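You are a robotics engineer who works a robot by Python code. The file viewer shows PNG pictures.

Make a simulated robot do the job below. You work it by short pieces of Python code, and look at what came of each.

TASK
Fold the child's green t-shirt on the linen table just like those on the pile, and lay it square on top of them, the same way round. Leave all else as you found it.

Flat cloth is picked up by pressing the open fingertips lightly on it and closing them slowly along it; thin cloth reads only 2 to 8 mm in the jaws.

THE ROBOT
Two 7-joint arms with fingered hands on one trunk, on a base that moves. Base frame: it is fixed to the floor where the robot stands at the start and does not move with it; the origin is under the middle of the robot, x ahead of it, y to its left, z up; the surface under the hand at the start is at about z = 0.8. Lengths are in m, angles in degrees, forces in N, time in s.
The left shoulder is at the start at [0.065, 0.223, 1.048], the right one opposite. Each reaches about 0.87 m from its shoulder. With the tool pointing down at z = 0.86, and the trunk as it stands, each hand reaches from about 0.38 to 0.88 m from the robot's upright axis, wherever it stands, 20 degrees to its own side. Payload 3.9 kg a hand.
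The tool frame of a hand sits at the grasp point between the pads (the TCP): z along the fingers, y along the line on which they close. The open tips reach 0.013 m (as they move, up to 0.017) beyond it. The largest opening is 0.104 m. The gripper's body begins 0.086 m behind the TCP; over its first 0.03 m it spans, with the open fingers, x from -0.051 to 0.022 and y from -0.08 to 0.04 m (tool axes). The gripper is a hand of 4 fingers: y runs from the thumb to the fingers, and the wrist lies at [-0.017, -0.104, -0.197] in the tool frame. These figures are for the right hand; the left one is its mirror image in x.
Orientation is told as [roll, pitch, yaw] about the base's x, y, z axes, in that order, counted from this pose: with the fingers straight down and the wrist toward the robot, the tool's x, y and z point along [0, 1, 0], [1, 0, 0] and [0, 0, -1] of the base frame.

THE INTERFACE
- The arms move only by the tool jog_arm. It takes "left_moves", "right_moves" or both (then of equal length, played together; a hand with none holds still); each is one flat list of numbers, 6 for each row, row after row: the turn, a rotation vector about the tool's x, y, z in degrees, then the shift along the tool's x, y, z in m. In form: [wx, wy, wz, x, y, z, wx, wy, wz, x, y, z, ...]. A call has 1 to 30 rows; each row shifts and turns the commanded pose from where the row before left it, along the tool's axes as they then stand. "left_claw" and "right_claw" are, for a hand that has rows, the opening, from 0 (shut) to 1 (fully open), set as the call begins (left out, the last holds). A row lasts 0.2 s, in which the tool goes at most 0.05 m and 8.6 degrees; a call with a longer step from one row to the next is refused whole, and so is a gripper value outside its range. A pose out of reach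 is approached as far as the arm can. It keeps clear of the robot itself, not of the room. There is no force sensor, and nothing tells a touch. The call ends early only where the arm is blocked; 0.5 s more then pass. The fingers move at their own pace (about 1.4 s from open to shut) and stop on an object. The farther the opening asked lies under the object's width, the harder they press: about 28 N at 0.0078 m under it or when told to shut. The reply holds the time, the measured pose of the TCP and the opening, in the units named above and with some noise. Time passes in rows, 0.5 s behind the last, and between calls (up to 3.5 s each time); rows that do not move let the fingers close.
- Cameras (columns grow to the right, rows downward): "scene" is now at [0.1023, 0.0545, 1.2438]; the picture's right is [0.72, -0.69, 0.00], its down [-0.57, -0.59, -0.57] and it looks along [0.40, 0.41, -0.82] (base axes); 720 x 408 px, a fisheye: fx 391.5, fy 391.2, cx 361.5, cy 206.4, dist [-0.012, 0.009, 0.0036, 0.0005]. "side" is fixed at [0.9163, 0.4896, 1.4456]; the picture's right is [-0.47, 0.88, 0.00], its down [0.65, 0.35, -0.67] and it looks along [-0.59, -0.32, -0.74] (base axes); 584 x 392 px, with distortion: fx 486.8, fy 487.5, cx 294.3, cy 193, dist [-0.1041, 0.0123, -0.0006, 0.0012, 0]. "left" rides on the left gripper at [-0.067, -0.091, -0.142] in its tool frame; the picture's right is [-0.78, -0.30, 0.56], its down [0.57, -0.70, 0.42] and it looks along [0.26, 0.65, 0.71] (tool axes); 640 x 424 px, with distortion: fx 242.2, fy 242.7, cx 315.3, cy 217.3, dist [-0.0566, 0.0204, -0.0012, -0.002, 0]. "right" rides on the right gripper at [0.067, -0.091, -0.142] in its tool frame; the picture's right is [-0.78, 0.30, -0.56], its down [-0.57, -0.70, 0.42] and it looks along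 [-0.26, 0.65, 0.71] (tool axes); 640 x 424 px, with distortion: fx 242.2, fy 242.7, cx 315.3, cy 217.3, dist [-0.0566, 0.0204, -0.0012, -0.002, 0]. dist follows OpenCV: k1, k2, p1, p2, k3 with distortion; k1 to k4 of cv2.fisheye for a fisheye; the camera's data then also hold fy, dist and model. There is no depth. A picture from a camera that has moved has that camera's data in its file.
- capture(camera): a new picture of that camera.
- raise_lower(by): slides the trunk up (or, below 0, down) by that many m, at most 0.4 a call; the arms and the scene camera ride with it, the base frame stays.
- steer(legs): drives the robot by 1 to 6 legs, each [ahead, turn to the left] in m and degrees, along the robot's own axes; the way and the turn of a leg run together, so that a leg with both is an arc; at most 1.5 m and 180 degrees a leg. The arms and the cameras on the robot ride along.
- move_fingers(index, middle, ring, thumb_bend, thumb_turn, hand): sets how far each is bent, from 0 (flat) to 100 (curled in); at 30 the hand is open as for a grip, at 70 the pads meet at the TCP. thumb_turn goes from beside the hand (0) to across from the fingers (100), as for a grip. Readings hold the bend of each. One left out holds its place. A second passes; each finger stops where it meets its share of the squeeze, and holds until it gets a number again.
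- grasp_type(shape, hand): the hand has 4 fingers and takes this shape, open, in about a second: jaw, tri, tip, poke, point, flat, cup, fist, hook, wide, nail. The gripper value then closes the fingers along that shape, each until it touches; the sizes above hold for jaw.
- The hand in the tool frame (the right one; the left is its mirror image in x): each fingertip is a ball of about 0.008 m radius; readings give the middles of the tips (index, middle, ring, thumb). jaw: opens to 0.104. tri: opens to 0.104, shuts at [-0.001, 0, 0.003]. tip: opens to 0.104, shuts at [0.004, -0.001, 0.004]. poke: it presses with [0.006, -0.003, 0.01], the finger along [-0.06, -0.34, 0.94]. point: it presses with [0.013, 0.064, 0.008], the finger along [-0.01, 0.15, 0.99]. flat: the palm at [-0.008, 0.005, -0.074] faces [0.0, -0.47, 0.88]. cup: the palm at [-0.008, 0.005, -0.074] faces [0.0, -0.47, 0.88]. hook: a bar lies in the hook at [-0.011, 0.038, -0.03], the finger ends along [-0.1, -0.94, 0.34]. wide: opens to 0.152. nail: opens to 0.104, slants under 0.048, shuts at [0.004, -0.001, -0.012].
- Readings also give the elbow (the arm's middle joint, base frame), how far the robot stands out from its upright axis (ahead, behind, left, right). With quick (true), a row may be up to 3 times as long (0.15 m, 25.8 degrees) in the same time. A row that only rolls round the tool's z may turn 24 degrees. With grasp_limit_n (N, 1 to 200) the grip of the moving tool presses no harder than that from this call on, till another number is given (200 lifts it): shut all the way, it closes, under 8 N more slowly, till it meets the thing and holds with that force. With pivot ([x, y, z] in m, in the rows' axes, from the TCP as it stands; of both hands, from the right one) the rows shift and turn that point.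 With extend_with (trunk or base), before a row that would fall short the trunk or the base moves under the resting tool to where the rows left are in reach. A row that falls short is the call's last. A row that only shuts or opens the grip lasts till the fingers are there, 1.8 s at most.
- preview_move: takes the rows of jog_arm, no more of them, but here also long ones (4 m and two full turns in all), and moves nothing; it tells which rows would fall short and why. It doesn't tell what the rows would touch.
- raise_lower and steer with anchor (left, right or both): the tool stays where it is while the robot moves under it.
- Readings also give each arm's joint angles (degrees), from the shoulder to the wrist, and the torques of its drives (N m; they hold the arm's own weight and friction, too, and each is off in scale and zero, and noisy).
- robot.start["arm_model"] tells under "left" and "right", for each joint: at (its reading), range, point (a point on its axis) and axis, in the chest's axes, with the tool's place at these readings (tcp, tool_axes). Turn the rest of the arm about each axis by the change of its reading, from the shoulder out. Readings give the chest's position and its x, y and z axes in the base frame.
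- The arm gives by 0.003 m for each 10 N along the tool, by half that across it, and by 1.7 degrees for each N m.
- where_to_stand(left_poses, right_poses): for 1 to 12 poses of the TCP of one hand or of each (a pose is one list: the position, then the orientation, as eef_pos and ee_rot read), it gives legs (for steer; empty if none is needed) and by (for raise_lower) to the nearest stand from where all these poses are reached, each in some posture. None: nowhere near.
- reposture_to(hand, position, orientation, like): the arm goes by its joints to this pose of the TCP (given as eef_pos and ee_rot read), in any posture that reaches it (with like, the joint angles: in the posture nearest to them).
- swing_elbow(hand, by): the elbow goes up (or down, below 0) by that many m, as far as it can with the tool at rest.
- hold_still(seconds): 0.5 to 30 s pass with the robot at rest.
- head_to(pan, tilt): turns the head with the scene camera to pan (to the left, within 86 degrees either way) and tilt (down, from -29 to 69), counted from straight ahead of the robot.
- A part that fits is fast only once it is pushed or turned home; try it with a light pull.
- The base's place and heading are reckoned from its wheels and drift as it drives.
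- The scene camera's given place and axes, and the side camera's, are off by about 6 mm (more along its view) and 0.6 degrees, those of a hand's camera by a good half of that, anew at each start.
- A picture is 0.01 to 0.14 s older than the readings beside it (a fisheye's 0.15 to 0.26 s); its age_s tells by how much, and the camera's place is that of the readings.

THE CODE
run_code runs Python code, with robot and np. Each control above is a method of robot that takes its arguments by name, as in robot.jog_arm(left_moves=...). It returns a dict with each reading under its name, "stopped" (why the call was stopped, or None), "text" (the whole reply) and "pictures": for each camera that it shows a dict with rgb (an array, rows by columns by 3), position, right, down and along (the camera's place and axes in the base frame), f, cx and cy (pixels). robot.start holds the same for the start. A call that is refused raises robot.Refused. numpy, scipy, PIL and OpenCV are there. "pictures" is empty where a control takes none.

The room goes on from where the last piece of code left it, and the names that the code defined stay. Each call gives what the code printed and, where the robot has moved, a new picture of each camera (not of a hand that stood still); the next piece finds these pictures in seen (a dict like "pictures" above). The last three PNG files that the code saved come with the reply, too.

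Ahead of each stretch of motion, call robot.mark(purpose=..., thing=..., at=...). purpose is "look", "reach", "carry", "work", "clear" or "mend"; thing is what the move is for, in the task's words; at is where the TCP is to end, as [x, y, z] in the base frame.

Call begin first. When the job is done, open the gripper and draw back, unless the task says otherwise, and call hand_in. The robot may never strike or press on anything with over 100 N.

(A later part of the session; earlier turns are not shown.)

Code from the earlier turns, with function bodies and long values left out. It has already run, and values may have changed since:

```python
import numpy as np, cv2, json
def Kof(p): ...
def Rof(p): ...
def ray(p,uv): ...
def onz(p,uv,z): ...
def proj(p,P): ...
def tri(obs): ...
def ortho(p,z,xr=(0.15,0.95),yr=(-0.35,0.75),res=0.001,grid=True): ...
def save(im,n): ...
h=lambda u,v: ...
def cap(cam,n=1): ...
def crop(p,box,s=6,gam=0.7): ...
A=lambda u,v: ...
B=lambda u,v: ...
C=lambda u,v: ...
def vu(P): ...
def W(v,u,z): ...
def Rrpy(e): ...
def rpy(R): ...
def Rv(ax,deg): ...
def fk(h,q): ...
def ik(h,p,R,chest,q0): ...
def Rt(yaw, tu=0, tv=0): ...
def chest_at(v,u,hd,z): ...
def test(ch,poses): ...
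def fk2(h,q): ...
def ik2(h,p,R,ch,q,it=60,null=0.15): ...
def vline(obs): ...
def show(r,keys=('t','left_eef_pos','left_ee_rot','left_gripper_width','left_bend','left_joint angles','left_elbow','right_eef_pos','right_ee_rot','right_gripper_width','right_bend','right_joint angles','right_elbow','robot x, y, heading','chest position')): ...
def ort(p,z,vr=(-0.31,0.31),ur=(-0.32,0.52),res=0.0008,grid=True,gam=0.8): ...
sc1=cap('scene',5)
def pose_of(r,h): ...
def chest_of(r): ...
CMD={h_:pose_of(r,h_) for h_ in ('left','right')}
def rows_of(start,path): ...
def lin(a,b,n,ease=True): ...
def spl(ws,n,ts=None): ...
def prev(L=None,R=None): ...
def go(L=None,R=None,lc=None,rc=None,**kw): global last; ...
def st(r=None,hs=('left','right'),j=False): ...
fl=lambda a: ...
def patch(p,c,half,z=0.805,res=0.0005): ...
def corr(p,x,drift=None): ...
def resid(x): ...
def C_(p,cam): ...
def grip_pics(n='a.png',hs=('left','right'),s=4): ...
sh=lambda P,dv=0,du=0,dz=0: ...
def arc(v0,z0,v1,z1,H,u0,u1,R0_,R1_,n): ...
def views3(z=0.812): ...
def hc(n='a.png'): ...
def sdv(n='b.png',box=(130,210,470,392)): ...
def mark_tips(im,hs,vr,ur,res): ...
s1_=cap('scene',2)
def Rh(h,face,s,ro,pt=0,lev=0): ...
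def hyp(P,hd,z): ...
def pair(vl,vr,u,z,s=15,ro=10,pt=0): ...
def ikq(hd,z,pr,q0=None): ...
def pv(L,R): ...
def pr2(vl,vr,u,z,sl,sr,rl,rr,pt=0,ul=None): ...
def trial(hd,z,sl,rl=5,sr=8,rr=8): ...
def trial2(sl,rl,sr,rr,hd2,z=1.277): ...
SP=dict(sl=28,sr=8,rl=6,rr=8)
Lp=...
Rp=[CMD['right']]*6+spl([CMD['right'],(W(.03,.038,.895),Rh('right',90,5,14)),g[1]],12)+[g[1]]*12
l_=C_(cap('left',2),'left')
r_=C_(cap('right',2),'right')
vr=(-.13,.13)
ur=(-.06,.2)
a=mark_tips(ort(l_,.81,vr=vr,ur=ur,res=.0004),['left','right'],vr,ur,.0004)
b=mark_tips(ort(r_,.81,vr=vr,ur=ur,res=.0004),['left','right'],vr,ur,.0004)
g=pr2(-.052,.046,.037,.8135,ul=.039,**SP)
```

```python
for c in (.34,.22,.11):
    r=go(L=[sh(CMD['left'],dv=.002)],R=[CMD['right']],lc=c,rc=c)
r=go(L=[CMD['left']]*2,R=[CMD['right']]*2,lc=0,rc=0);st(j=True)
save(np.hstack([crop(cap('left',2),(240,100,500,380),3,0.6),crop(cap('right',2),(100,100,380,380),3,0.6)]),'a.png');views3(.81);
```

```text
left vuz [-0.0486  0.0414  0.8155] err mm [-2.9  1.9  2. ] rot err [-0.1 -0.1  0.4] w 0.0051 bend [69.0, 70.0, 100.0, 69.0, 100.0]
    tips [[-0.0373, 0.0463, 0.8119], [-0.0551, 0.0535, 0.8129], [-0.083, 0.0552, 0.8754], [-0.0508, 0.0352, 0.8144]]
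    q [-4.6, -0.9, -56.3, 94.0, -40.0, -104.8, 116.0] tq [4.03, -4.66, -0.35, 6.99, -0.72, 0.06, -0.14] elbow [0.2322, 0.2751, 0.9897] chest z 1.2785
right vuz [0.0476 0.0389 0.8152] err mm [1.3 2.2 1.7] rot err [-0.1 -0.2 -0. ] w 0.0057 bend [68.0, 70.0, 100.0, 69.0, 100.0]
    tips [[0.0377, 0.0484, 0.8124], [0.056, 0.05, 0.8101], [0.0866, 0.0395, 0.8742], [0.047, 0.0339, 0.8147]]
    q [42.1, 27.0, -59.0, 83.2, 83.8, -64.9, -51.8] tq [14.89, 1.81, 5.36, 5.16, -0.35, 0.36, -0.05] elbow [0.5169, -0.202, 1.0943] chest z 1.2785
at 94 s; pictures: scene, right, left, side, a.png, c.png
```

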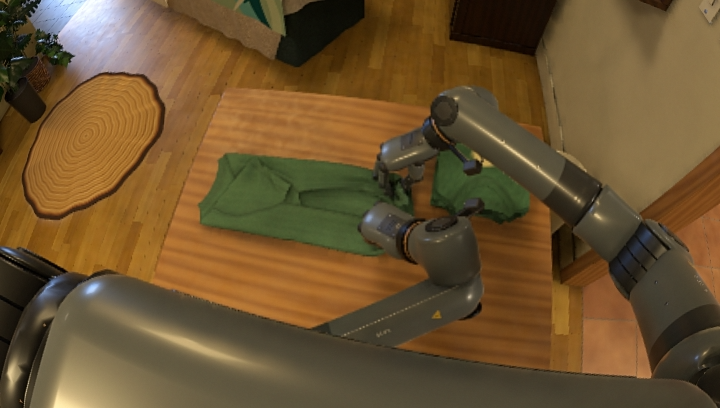

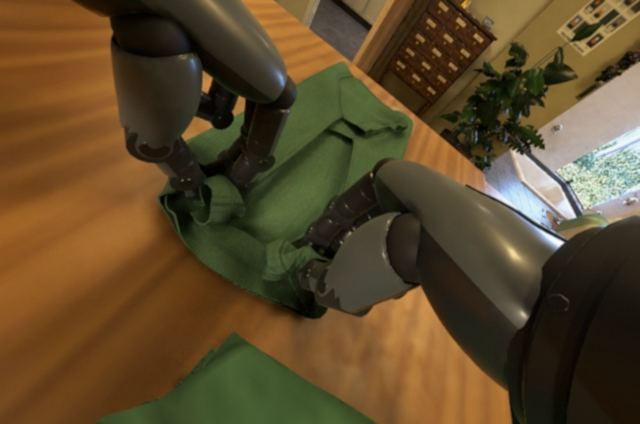

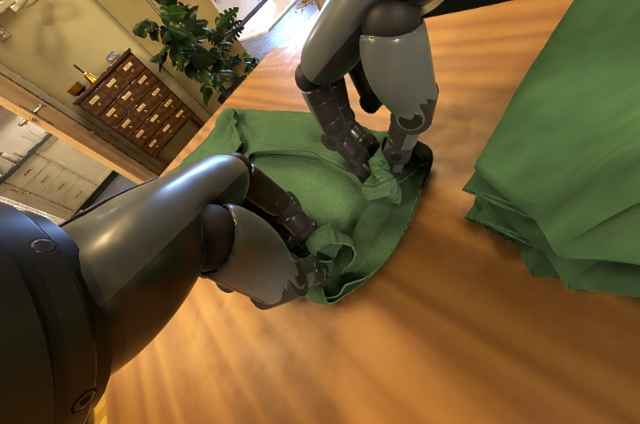

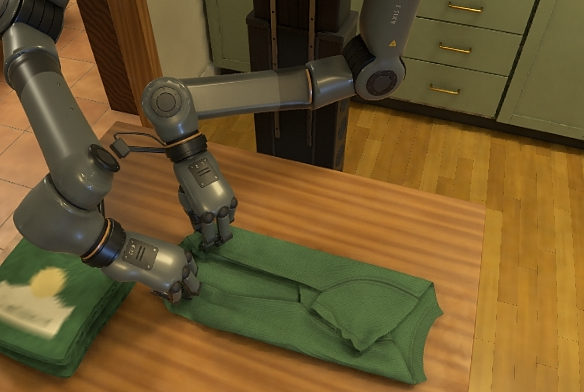

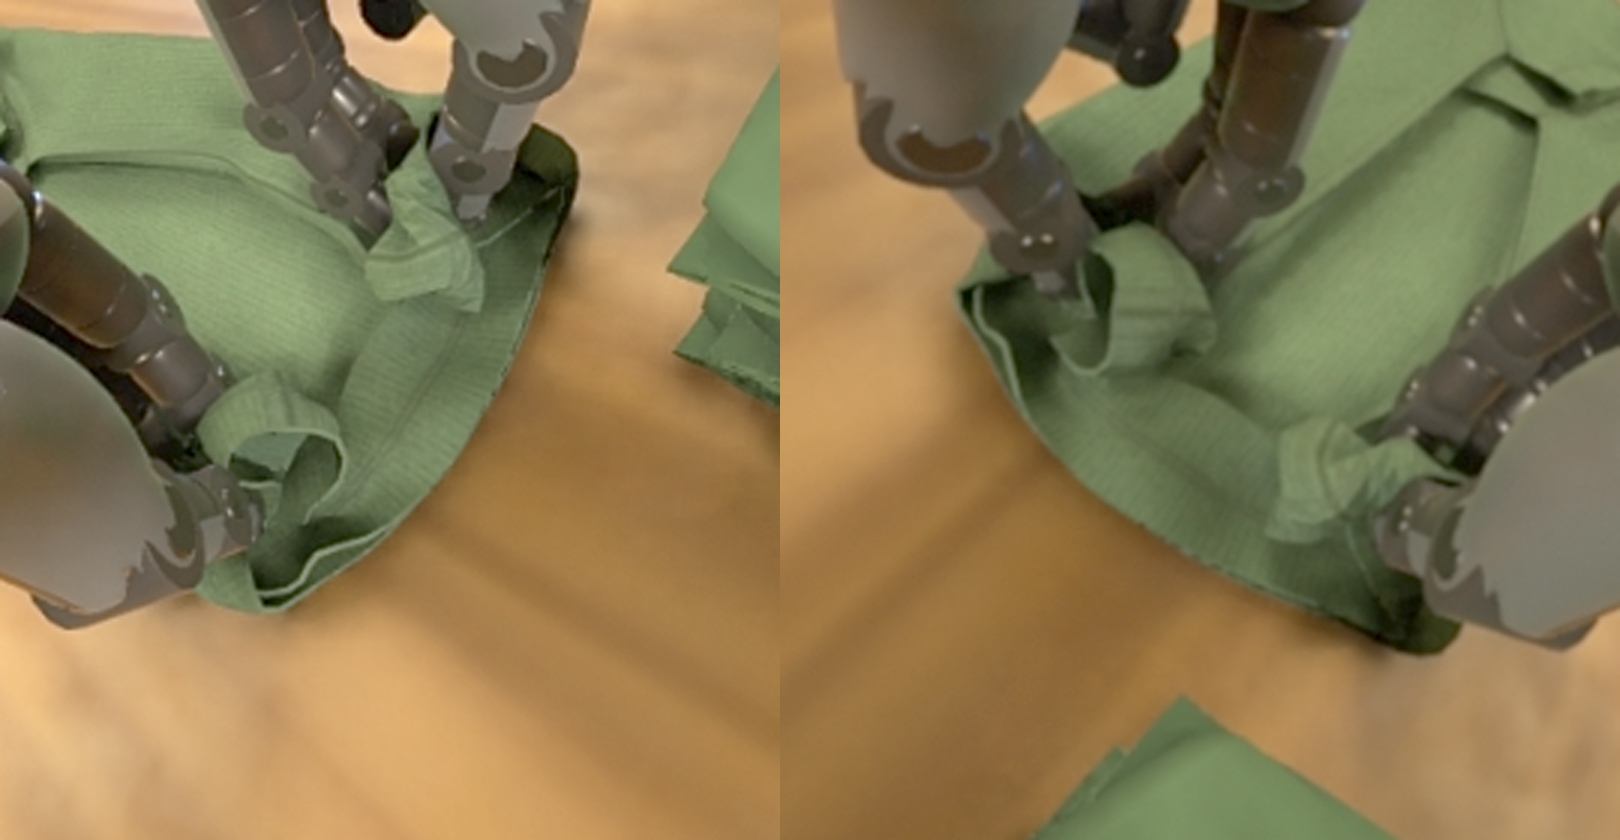

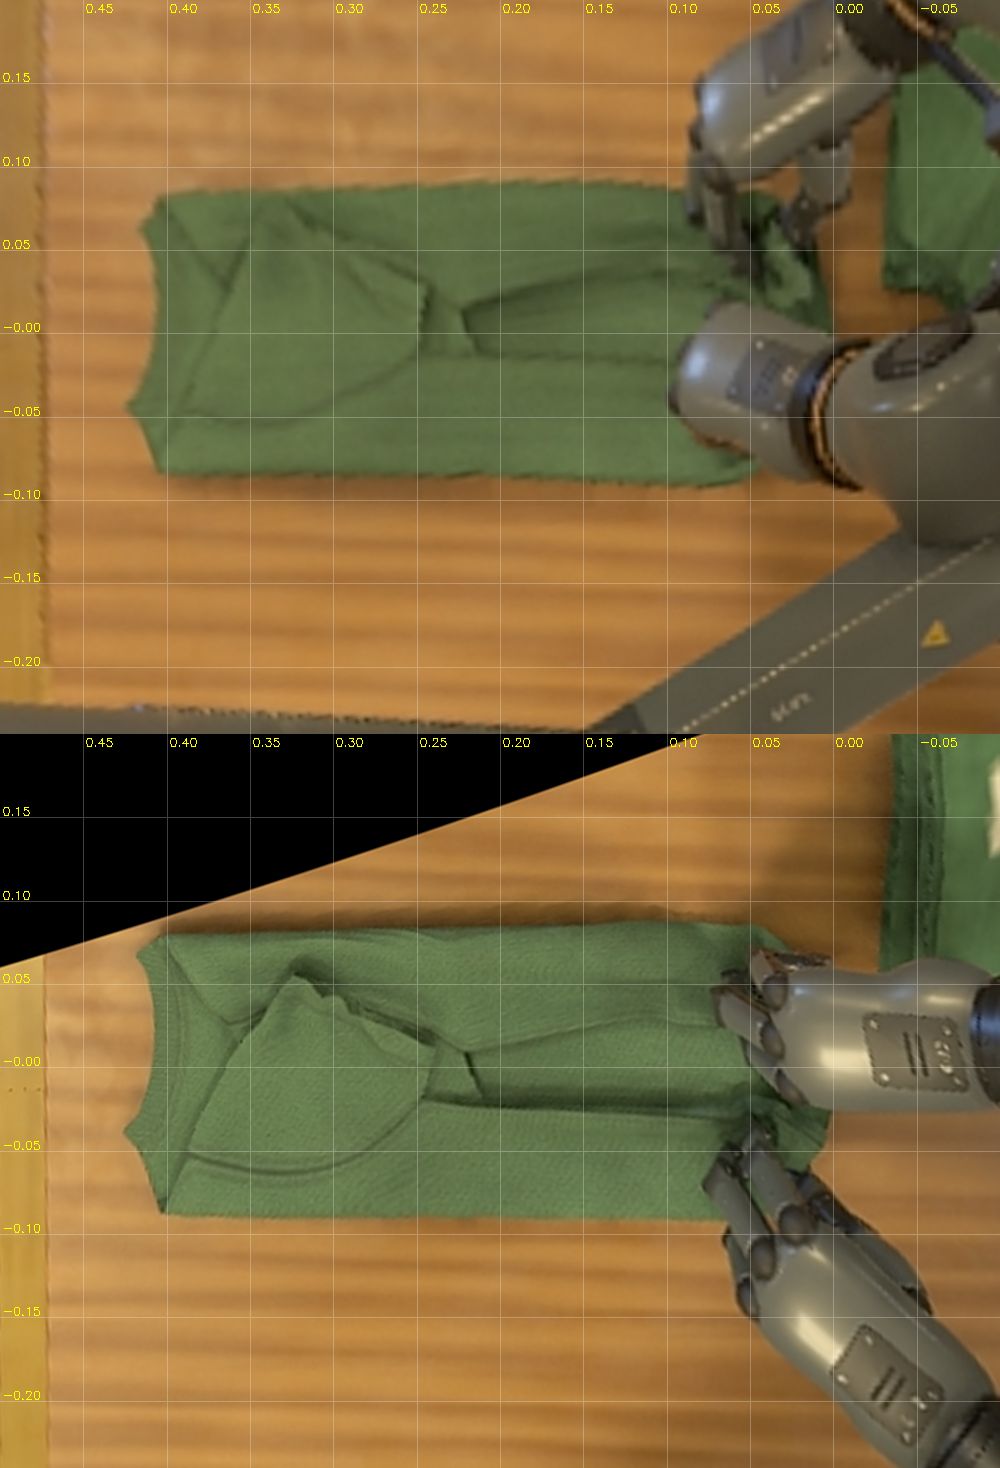

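```python
def prs(lst,**kw):
    P=[pr2(vl,vr,u,z,pt=pt,**SP) for vl,vr,u,z,pt in lst];return [CMD['left']]+[p[0] for p in P],[CMD['right']]+[p[1] for p in P]
wl,wr=prs([(-.050,.047,.05,.865,0),(-.052,.048,.09,.917,2),(-.052,.048,.15,.948,6),(-.052,.048,.215,.954,10)])
aL=spl(wl,14);aR=spl(wr,14);prev(L=aL,R=aR)
robot.mark(purpose='work',thing="fold the green t-shirt in half, hem to collar",at=fl(W(.048,.36,.845)))
r=go(L=aL,R=aR);st(j=True)
sdv(box=(160,150,500,392))
```

```text
left_moves 14 max turn 1.4 max step 0.024
right_moves 14 max turn 1.4 max step 0.024
every row is in reach
left fingertips at the last pose, as now bent (base frame): [[0.542, 0.314, 0.95], [0.523, 0.319, 0.949], [0.493, 0.325, 1.011], [0.529, 0.302, 0.954]]
right fingertips at the last pose, as now bent (base frame): [[0.62, 0.332, 0.949], [0.639, 0.336, 0.947], [0.668, 0.342, 1.012], [0.632, 0.32, 0.954]]
left vuz [-0.0543  0.2162  0.9547] err mm [-2.5  0.8  0.7] rot err [-0.2  0.1  0.3] w 0.0043 bend [69.0, 71.0, 100.0, 69.0, 100.0]
    tips [[-0.043, 0.2204, 0.9503], [-0.0599, 0.227, 0.9497], [-0.0887, 0.24, 1.0114], [-0.0565, 0.2099, 0.9547]]
    q [-18.1, 13.0, -35.0, 139.3, -30.2, -108.4, 88.7] tq [3.97, -0.9, 0.37, 7.97, -1.48, 0.16, -0.09] elbow [0.1618, 0.3395, 0.9971] chest z 1.2778
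right vuz [0.0497 0.2154 0.9538] err mm [ 1.7  0.6 -0.2] rot err [ 0.1  0.1 -0.1] w 0.0036 bend [68.0, 70.0, 100.0, 70.0, 100.0]
    tips [[0.0399, 0.2241, 0.9495], [0.0582, 0.2241, 0.947], [0.089, 0.2264, 1.0116], [0.0492, 0.2103, 0.9542]]
    q [66.4, 3.7, -61.8, 70.7, 80.4, -74.5, -26.6] tq [17.42, 0.04, 7.01, 5.15, -0.46, 0.75, -0.15] elbow [0.5541, -0.0457, 1.1689] chest z 1.2778
at 98 s; pictures: scene, right, left, side, b.png
```

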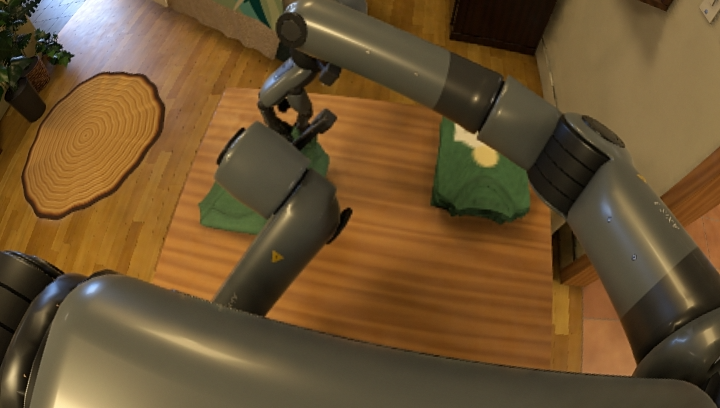

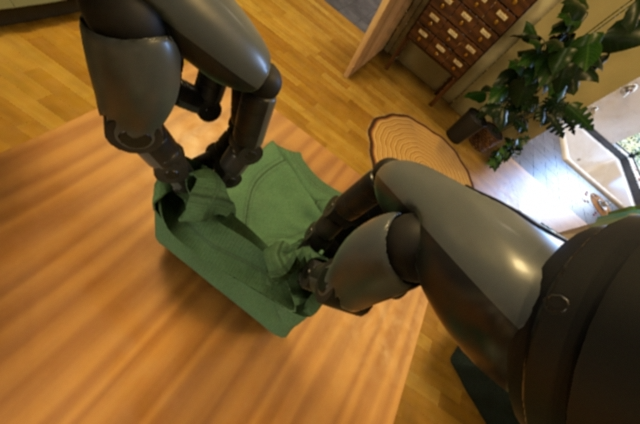

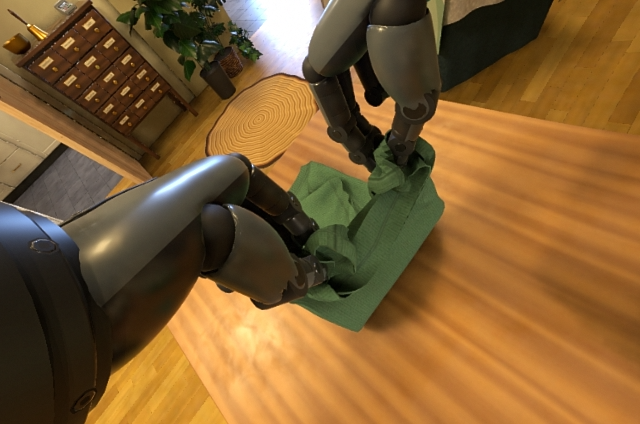

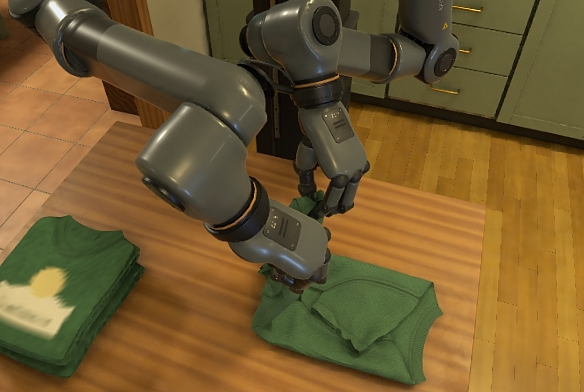

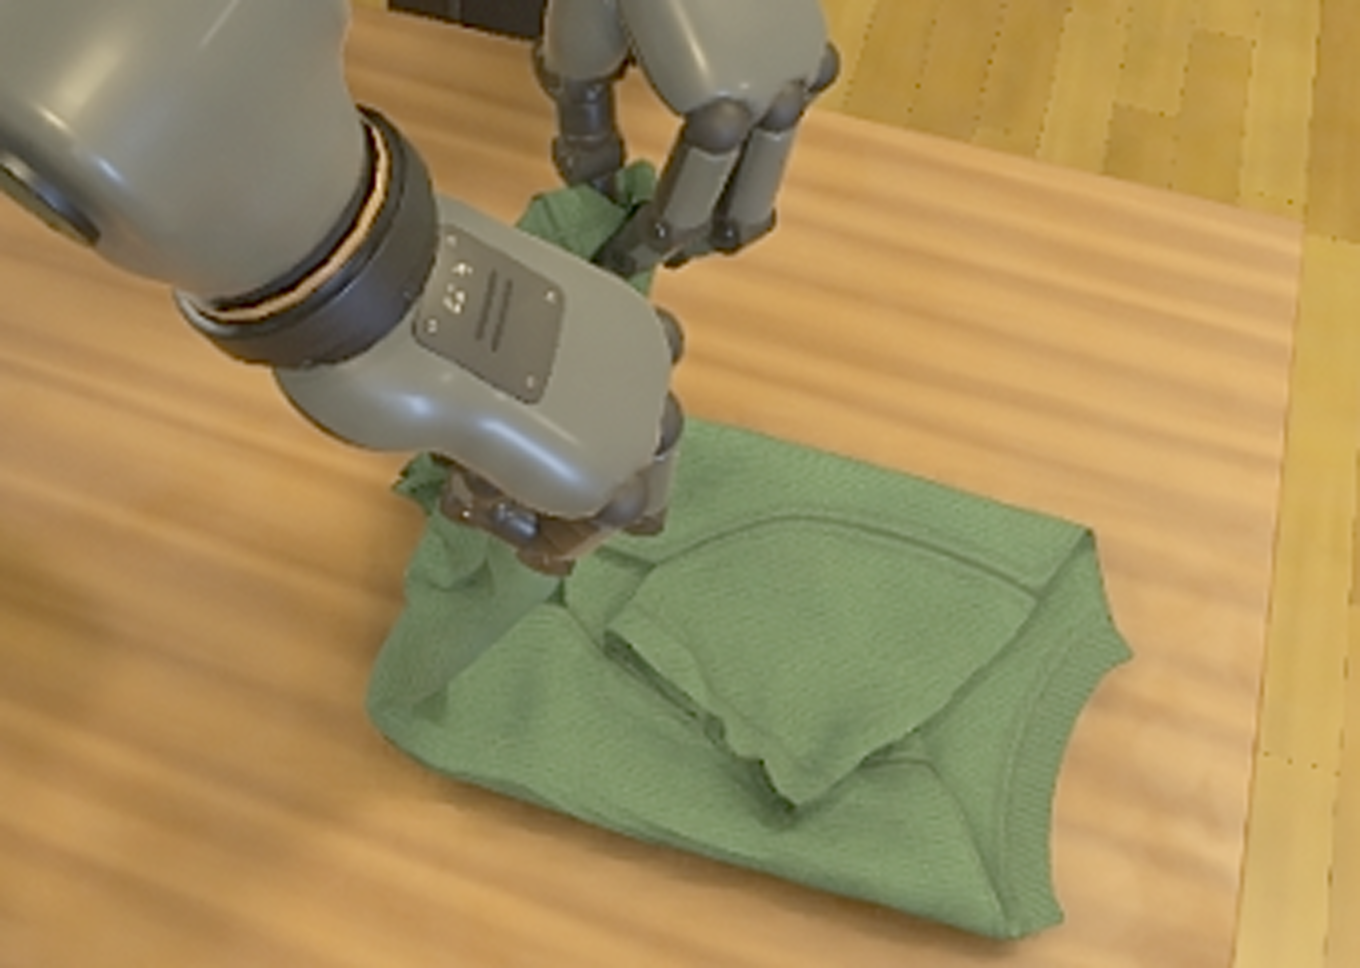

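```python
r=robot.steer(legs=[[0.0,47.0]],anchor='both');last=r
print(r['stopped'],r['robot x, y, heading']);st(j=True)
r=robot.head_to(pan=-18,tilt=62);last=r
```

```text
None [0.1963, 0.0724, 46.6]
left vuz [-0.0577  0.2226  0.9536] err mm [-6.9  6.6 -0.4] rot err [-0.3 -0.2 -0.8] w 0.0043 bend [69.0, 71.0, 100.0, 69.0, 100.0]
    tips [[-0.0465, 0.2271, 0.9492], [-0.0635, 0.2333, 0.9486], [-0.0926, 0.2459, 1.0103], [-0.0598, 0.2163, 0.9536]]
    q [8.4, -3.2, -57.7, 111.6, -23.3, -105.3, 81.3] tq [7.77, -5.93, 0.84, 8.46, -1.32, 0.27, -0.13] elbow [0.1517, 0.2867, 0.9961] chest z 1.2778
right vuz [0.0475 0.2241 0.9557] err mm [-1.9  8.9  1.7] rot err [ 0.1  0.  -1. ] w 0.0032 bend [68.0, 70.0, 100.0, 70.0, 100.0]
    tips [[0.0375, 0.2328, 0.9514], [0.0559, 0.233, 0.9489], [0.0867, 0.2356, 1.0134], [0.047, 0.2191, 0.9561]]
    q [34.2, 60.6, -43.7, 116.5, 79.1, -66.7, -6.4] tq [14.06, 6.42, 8.21, 4.74, -0.59, 0.86, -0.18] elbow [0.6729, -0.0676, 1.1717] chest z 1.2778
at 106 s; pictures: scene, right, left, side
```

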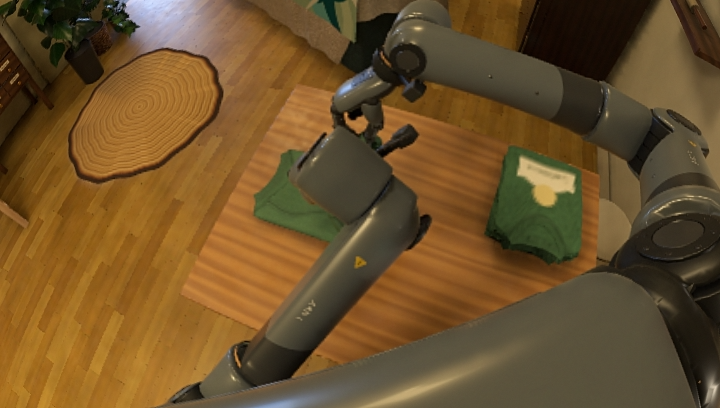

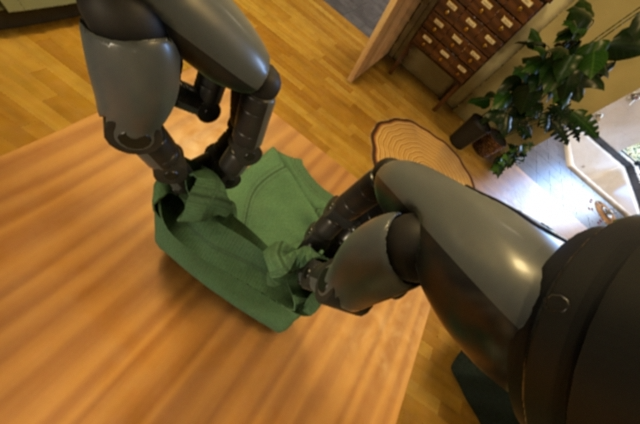

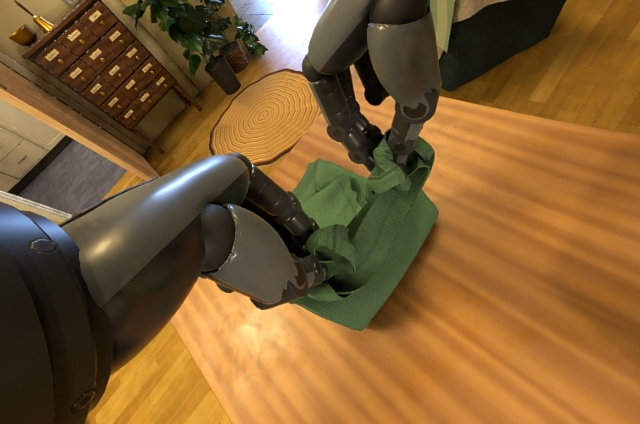

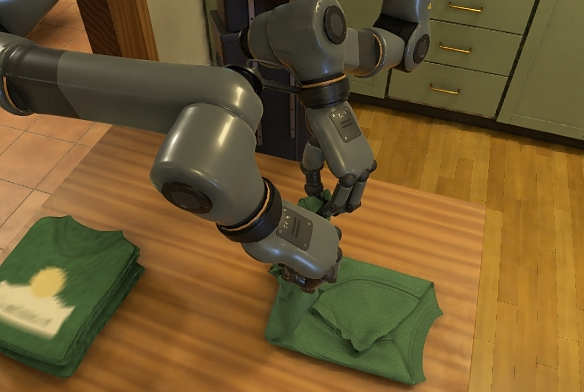

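```python
s_=C_(cap('scene',5),'scene');ref=C_(s1_,'scene');ref1=C_(sc1,'scene')
def match(pa,pb,c,z,half=0.04,rng_=0.02,res=0.0005):
    _,T=patch(pa,c,half,z,res);_,G=patch(pb,c,half+rng_,z,res)
    m=cv2.matchTemplate(G,T,cv2.TM_CCOEFF_NORMED);_,mx,_,loc=cv2.minMaxLoc(m)
    return np.array([loc[1],loc[0]])*res-rng_,mx
FE=[((.14,-.125),.856,.06),((.277,.468),.80,.035),((.277,-.285),.80,.035),((-.04,.42),.806,.03)]
for c,z,hf in FE: print(c,match(ref1,s_,c,z,hf) if c[1]!=.42 else '')
save(ort(s_,0.803),'a.png')
```

```text
(0.14, -0.125) (array([-0.001 , -0.0035]), 0.9973863959312439)
(0.277, 0.468) (array([ 0.0005, -0.003 ]), 0.8098259568214417)
(0.277, -0.285) (array([-0.0015,  0.005 ]), 0.8319845795631409)
(-0.04, 0.42)
at 106 s; pictures: a.png
```

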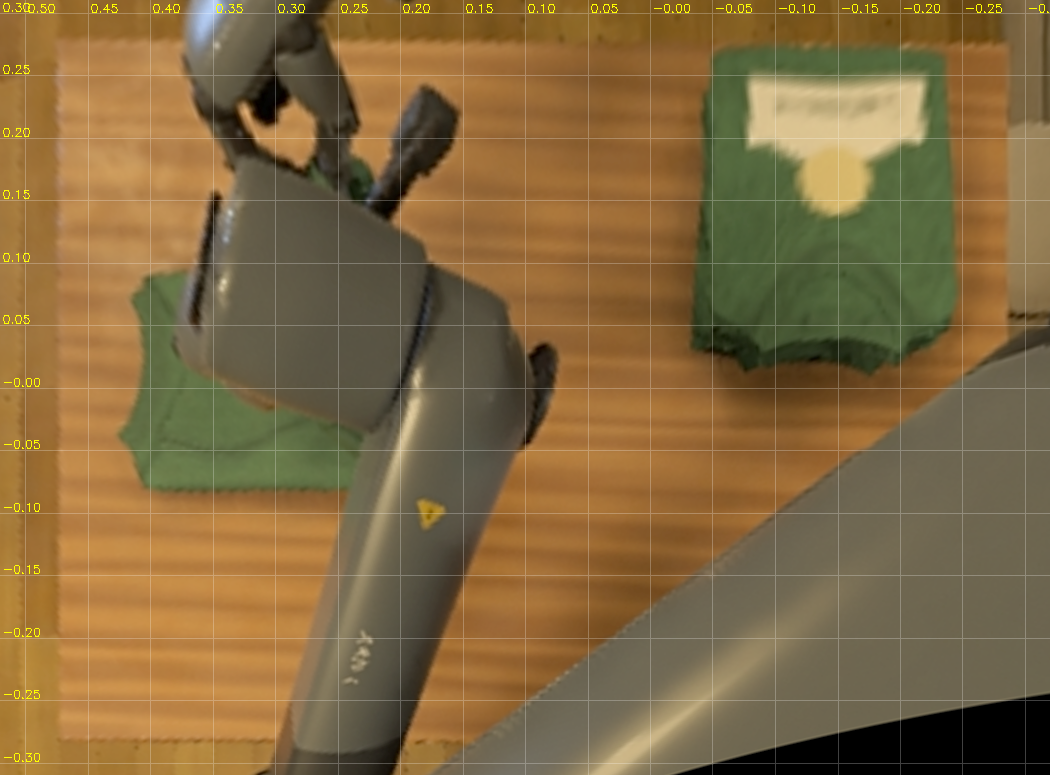

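```python
CMD={h_:pose_of(last,h_) for h_ in ('left','right')}
wl,wr=prs([(-.052,.050,.275,.938,22),(-.050,.051,.32,.90,34),(-.049,.052,.342,.862,40)])
aL=spl(wl,11);aR=spl(wr,11)
e=pr2(-.049,.052,.41,.85,pt=25,**SP);e2=pr2(-.055,.058,.385,.815,pt=0,**SP)
prev(L=aL+[e[0],e2[0]],R=aR+[e[1],e2[1]])
```

```text
left_moves 13 max turn 25.0 max step 0.069
right_moves 13 max turn 25.0 max step 0.069
every row is in reach
left fingertips at the last pose, as now bent (base frame): [[0.513, 0.482, 0.812], [0.494, 0.485, 0.812], [0.466, 0.482, 0.875], [0.5, 0.469, 0.814]]
right fingertips at the last pose, as now bent (base frame): [[0.601, 0.502, 0.811], [0.62, 0.506, 0.81], [0.651, 0.501, 0.873], [0.613, 0.489, 0.813]]
at 106 s; pictures: scene, side
```

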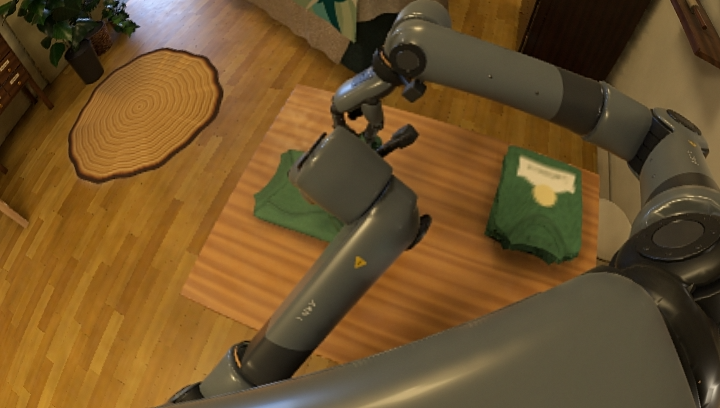

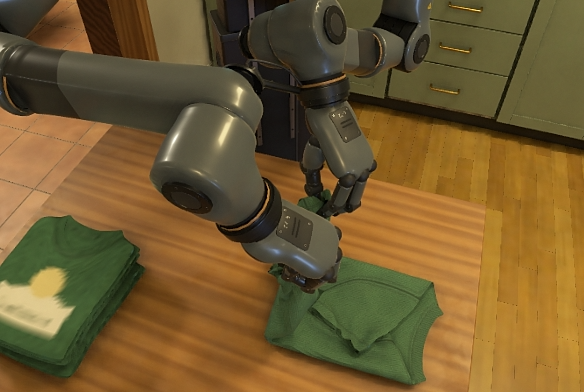

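```python
r=go(L=aL,R=aR);st(j=True)
def hcw(n='a.png'): save(np.hstack([crop(cap('left',2),(220,90,520,400),3,0.6),crop(cap('right',2),(90,90,400,400),3,0.6)]),n)
hcw();sdv(box=(200,190,500,392))
def views4(z=0.815,vr=(-.16,.16),ur=(.12,.5),res=.0005):
    s_=C_(cap('scene',3),'scene');d_=C_(cap('side',3),'side')
    save(np.hstack([ort(s_,z,vr=vr,ur=ur,res=res),ort(d_,z,vr=vr,ur=ur,res=res)]),'c.png');return s_,d_
views4();
```

```text
left vuz [-0.048   0.3425  0.8623] err mm [0.9 0.7 0.3] rot err [-0.2 -0.   0.2] w 0.0003 bend [69.0, 71.0, 100.0, 70.0, 100.0]
    tips [[-0.0374, 0.344, 0.8567], [-0.0544, 0.3481, 0.853], [-0.0825, 0.3915, 0.8995], [-0.0509, 0.336, 0.8642]]
    q [10.9, 14.6, -32.9, 104.9, 25.4, -83.5, 74.3] tq [12.56, -1.45, 2.5, 8.98, -0.94, 0.36, -0.08] elbow [0.0946, 0.3705, 1.0056] chest z 1.2776
right vuz [0.0507 0.342  0.8605] err mm [-1.2 -0.2 -1.5] rot err [-0.3 -0.3 -0.2] w 0.0033 bend [68.0, 70.0, 100.0, 70.0, 100.0]
    tips [[0.0415, 0.3471, 0.8529], [0.0592, 0.3463, 0.8503], [0.0896, 0.3803, 0.9054], [0.0514, 0.3373, 0.8629]]
    q [62.1, 16.1, -65.2, 53.4, 75.5, -83.5, -9.1] tq [19.24, 2.41, 5.62, 4.21, -0.6, 0.32, -0.08] elbow [0.5939, 0.1725, 1.1616] chest z 1.2776
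at 109 s; pictures: scene, right, left, side, a.png, b.png, c.png
```

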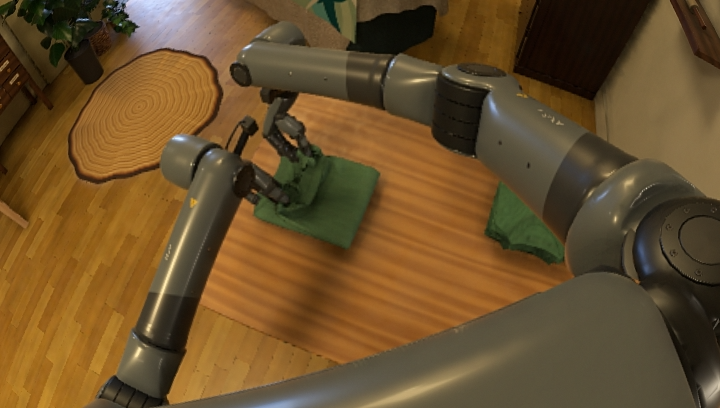

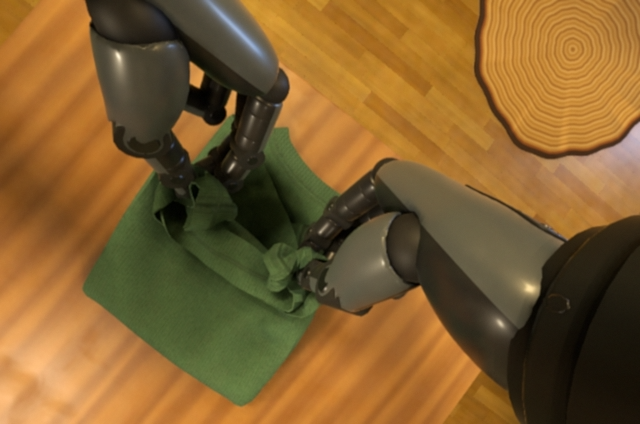

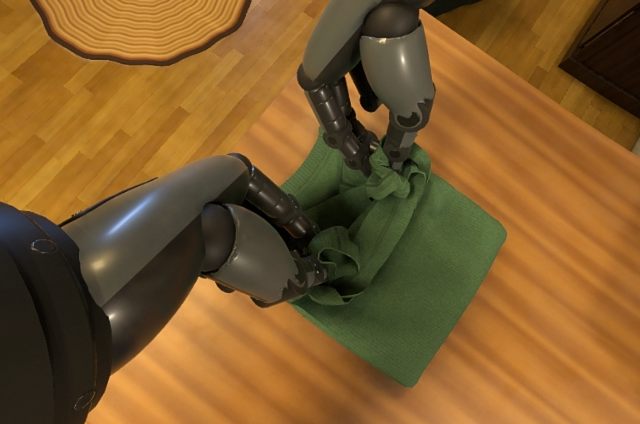

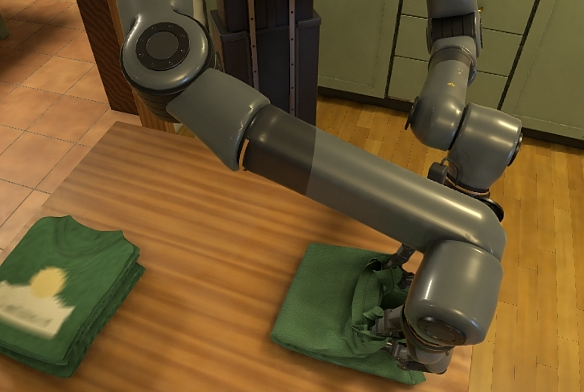

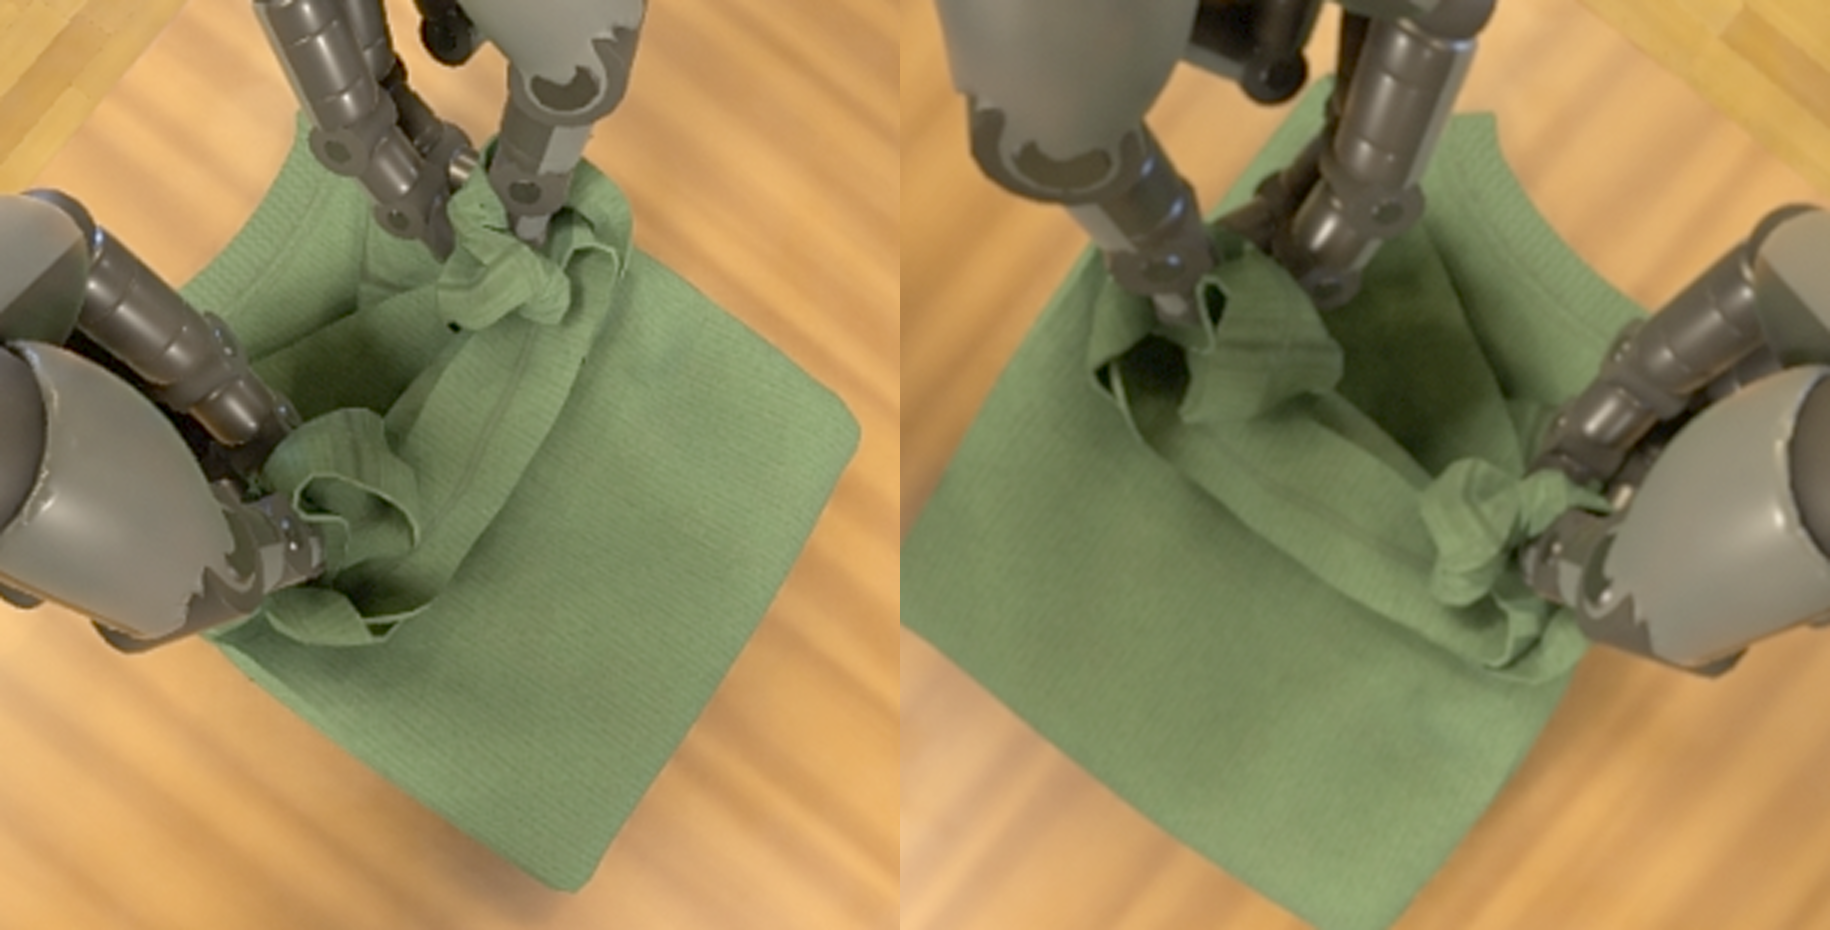

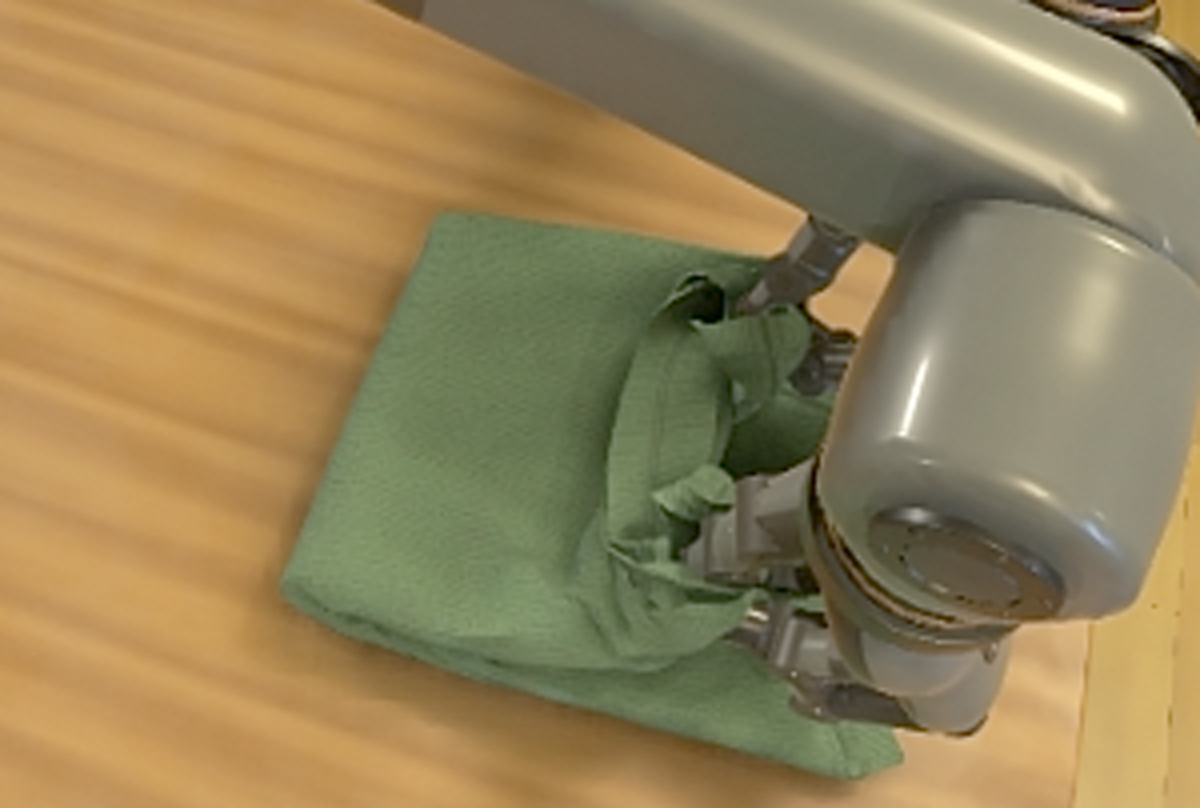

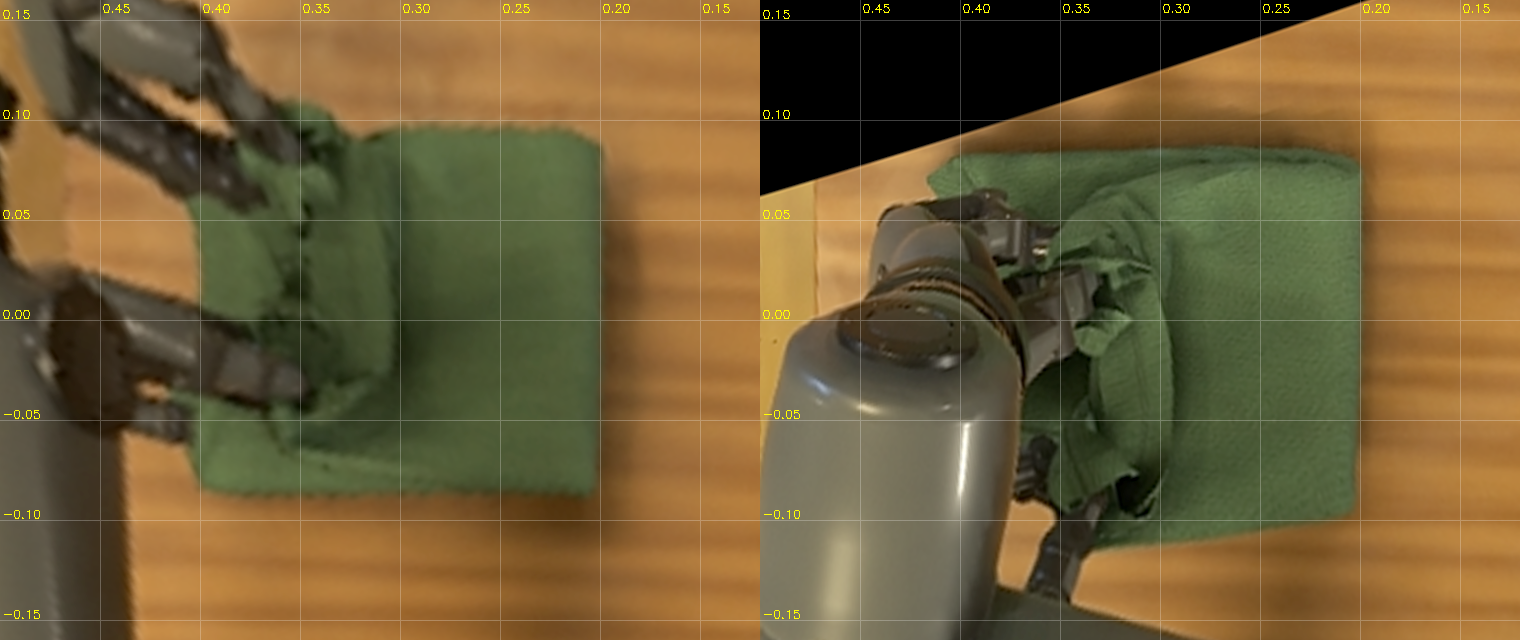

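```python
robot.mark(purpose='clear',thing="hem of the green t-shirt",at=fl(W(.054,.44,.865)))
wl,wr=prs([(-.049,.052,.352,.861,40),(-.049,.052,.372,.857,36),(-.048,.053,.40,.849,24),(-.047,.054,.432,.843,10),(-.047,.054,.445,.865,6)])
aL=spl(wl,15);aR=spl(wr,15);prev(L=aL,R=aR)
r=go(L=aL,R=aR,lc=.4,rc=.4);st()
hcw();sdv(box=(200,190,500,392));views4();
```

```text
left_moves 15 max turn 5.4 max step 0.014
right_moves 15 max turn 5.4 max step 0.014
every row is in reach
left fingertips at the last pose, as now bent (base frame): [[0.51, 0.541, 0.861], [0.492, 0.544, 0.86], [0.463, 0.549, 0.924], [0.498, 0.528, 0.864]]
right fingertips at the last pose, as now bent (base frame): [[0.588, 0.559, 0.861], [0.606, 0.564, 0.859], [0.636, 0.565, 0.923], [0.6, 0.547, 0.864]]
left vuz [-0.0472  0.4446  0.8648] err mm [-0.2 -0.4 -0.2] rot err [-0.  -0.4  0.5] w 0.0427 bend [54.0, 54.0, 95.0, 53.0, 100.0]
    tips [[-0.0246, 0.4649, 0.8596], [-0.042, 0.4745, 0.8565], [-0.0823, 0.4607, 0.9138], [-0.0612, 0.4184, 0.8648]]
right vuz [0.0551 0.443  0.8662] err mm [ 1.4 -1.7  1.2] rot err [ 0.1 -0.2 -0.2] w 0.0424 bend [54.0, 54.0, 95.0, 54.0, 100.0]
    tips [[0.0417, 0.4693, 0.861], [0.0617, 0.472, 0.8576], [0.0922, 0.447, 0.9165], [0.0579, 0.4135, 0.8669]]
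at 112 s; pictures: scene, right, left, side, a.png, b.png, c.png
```

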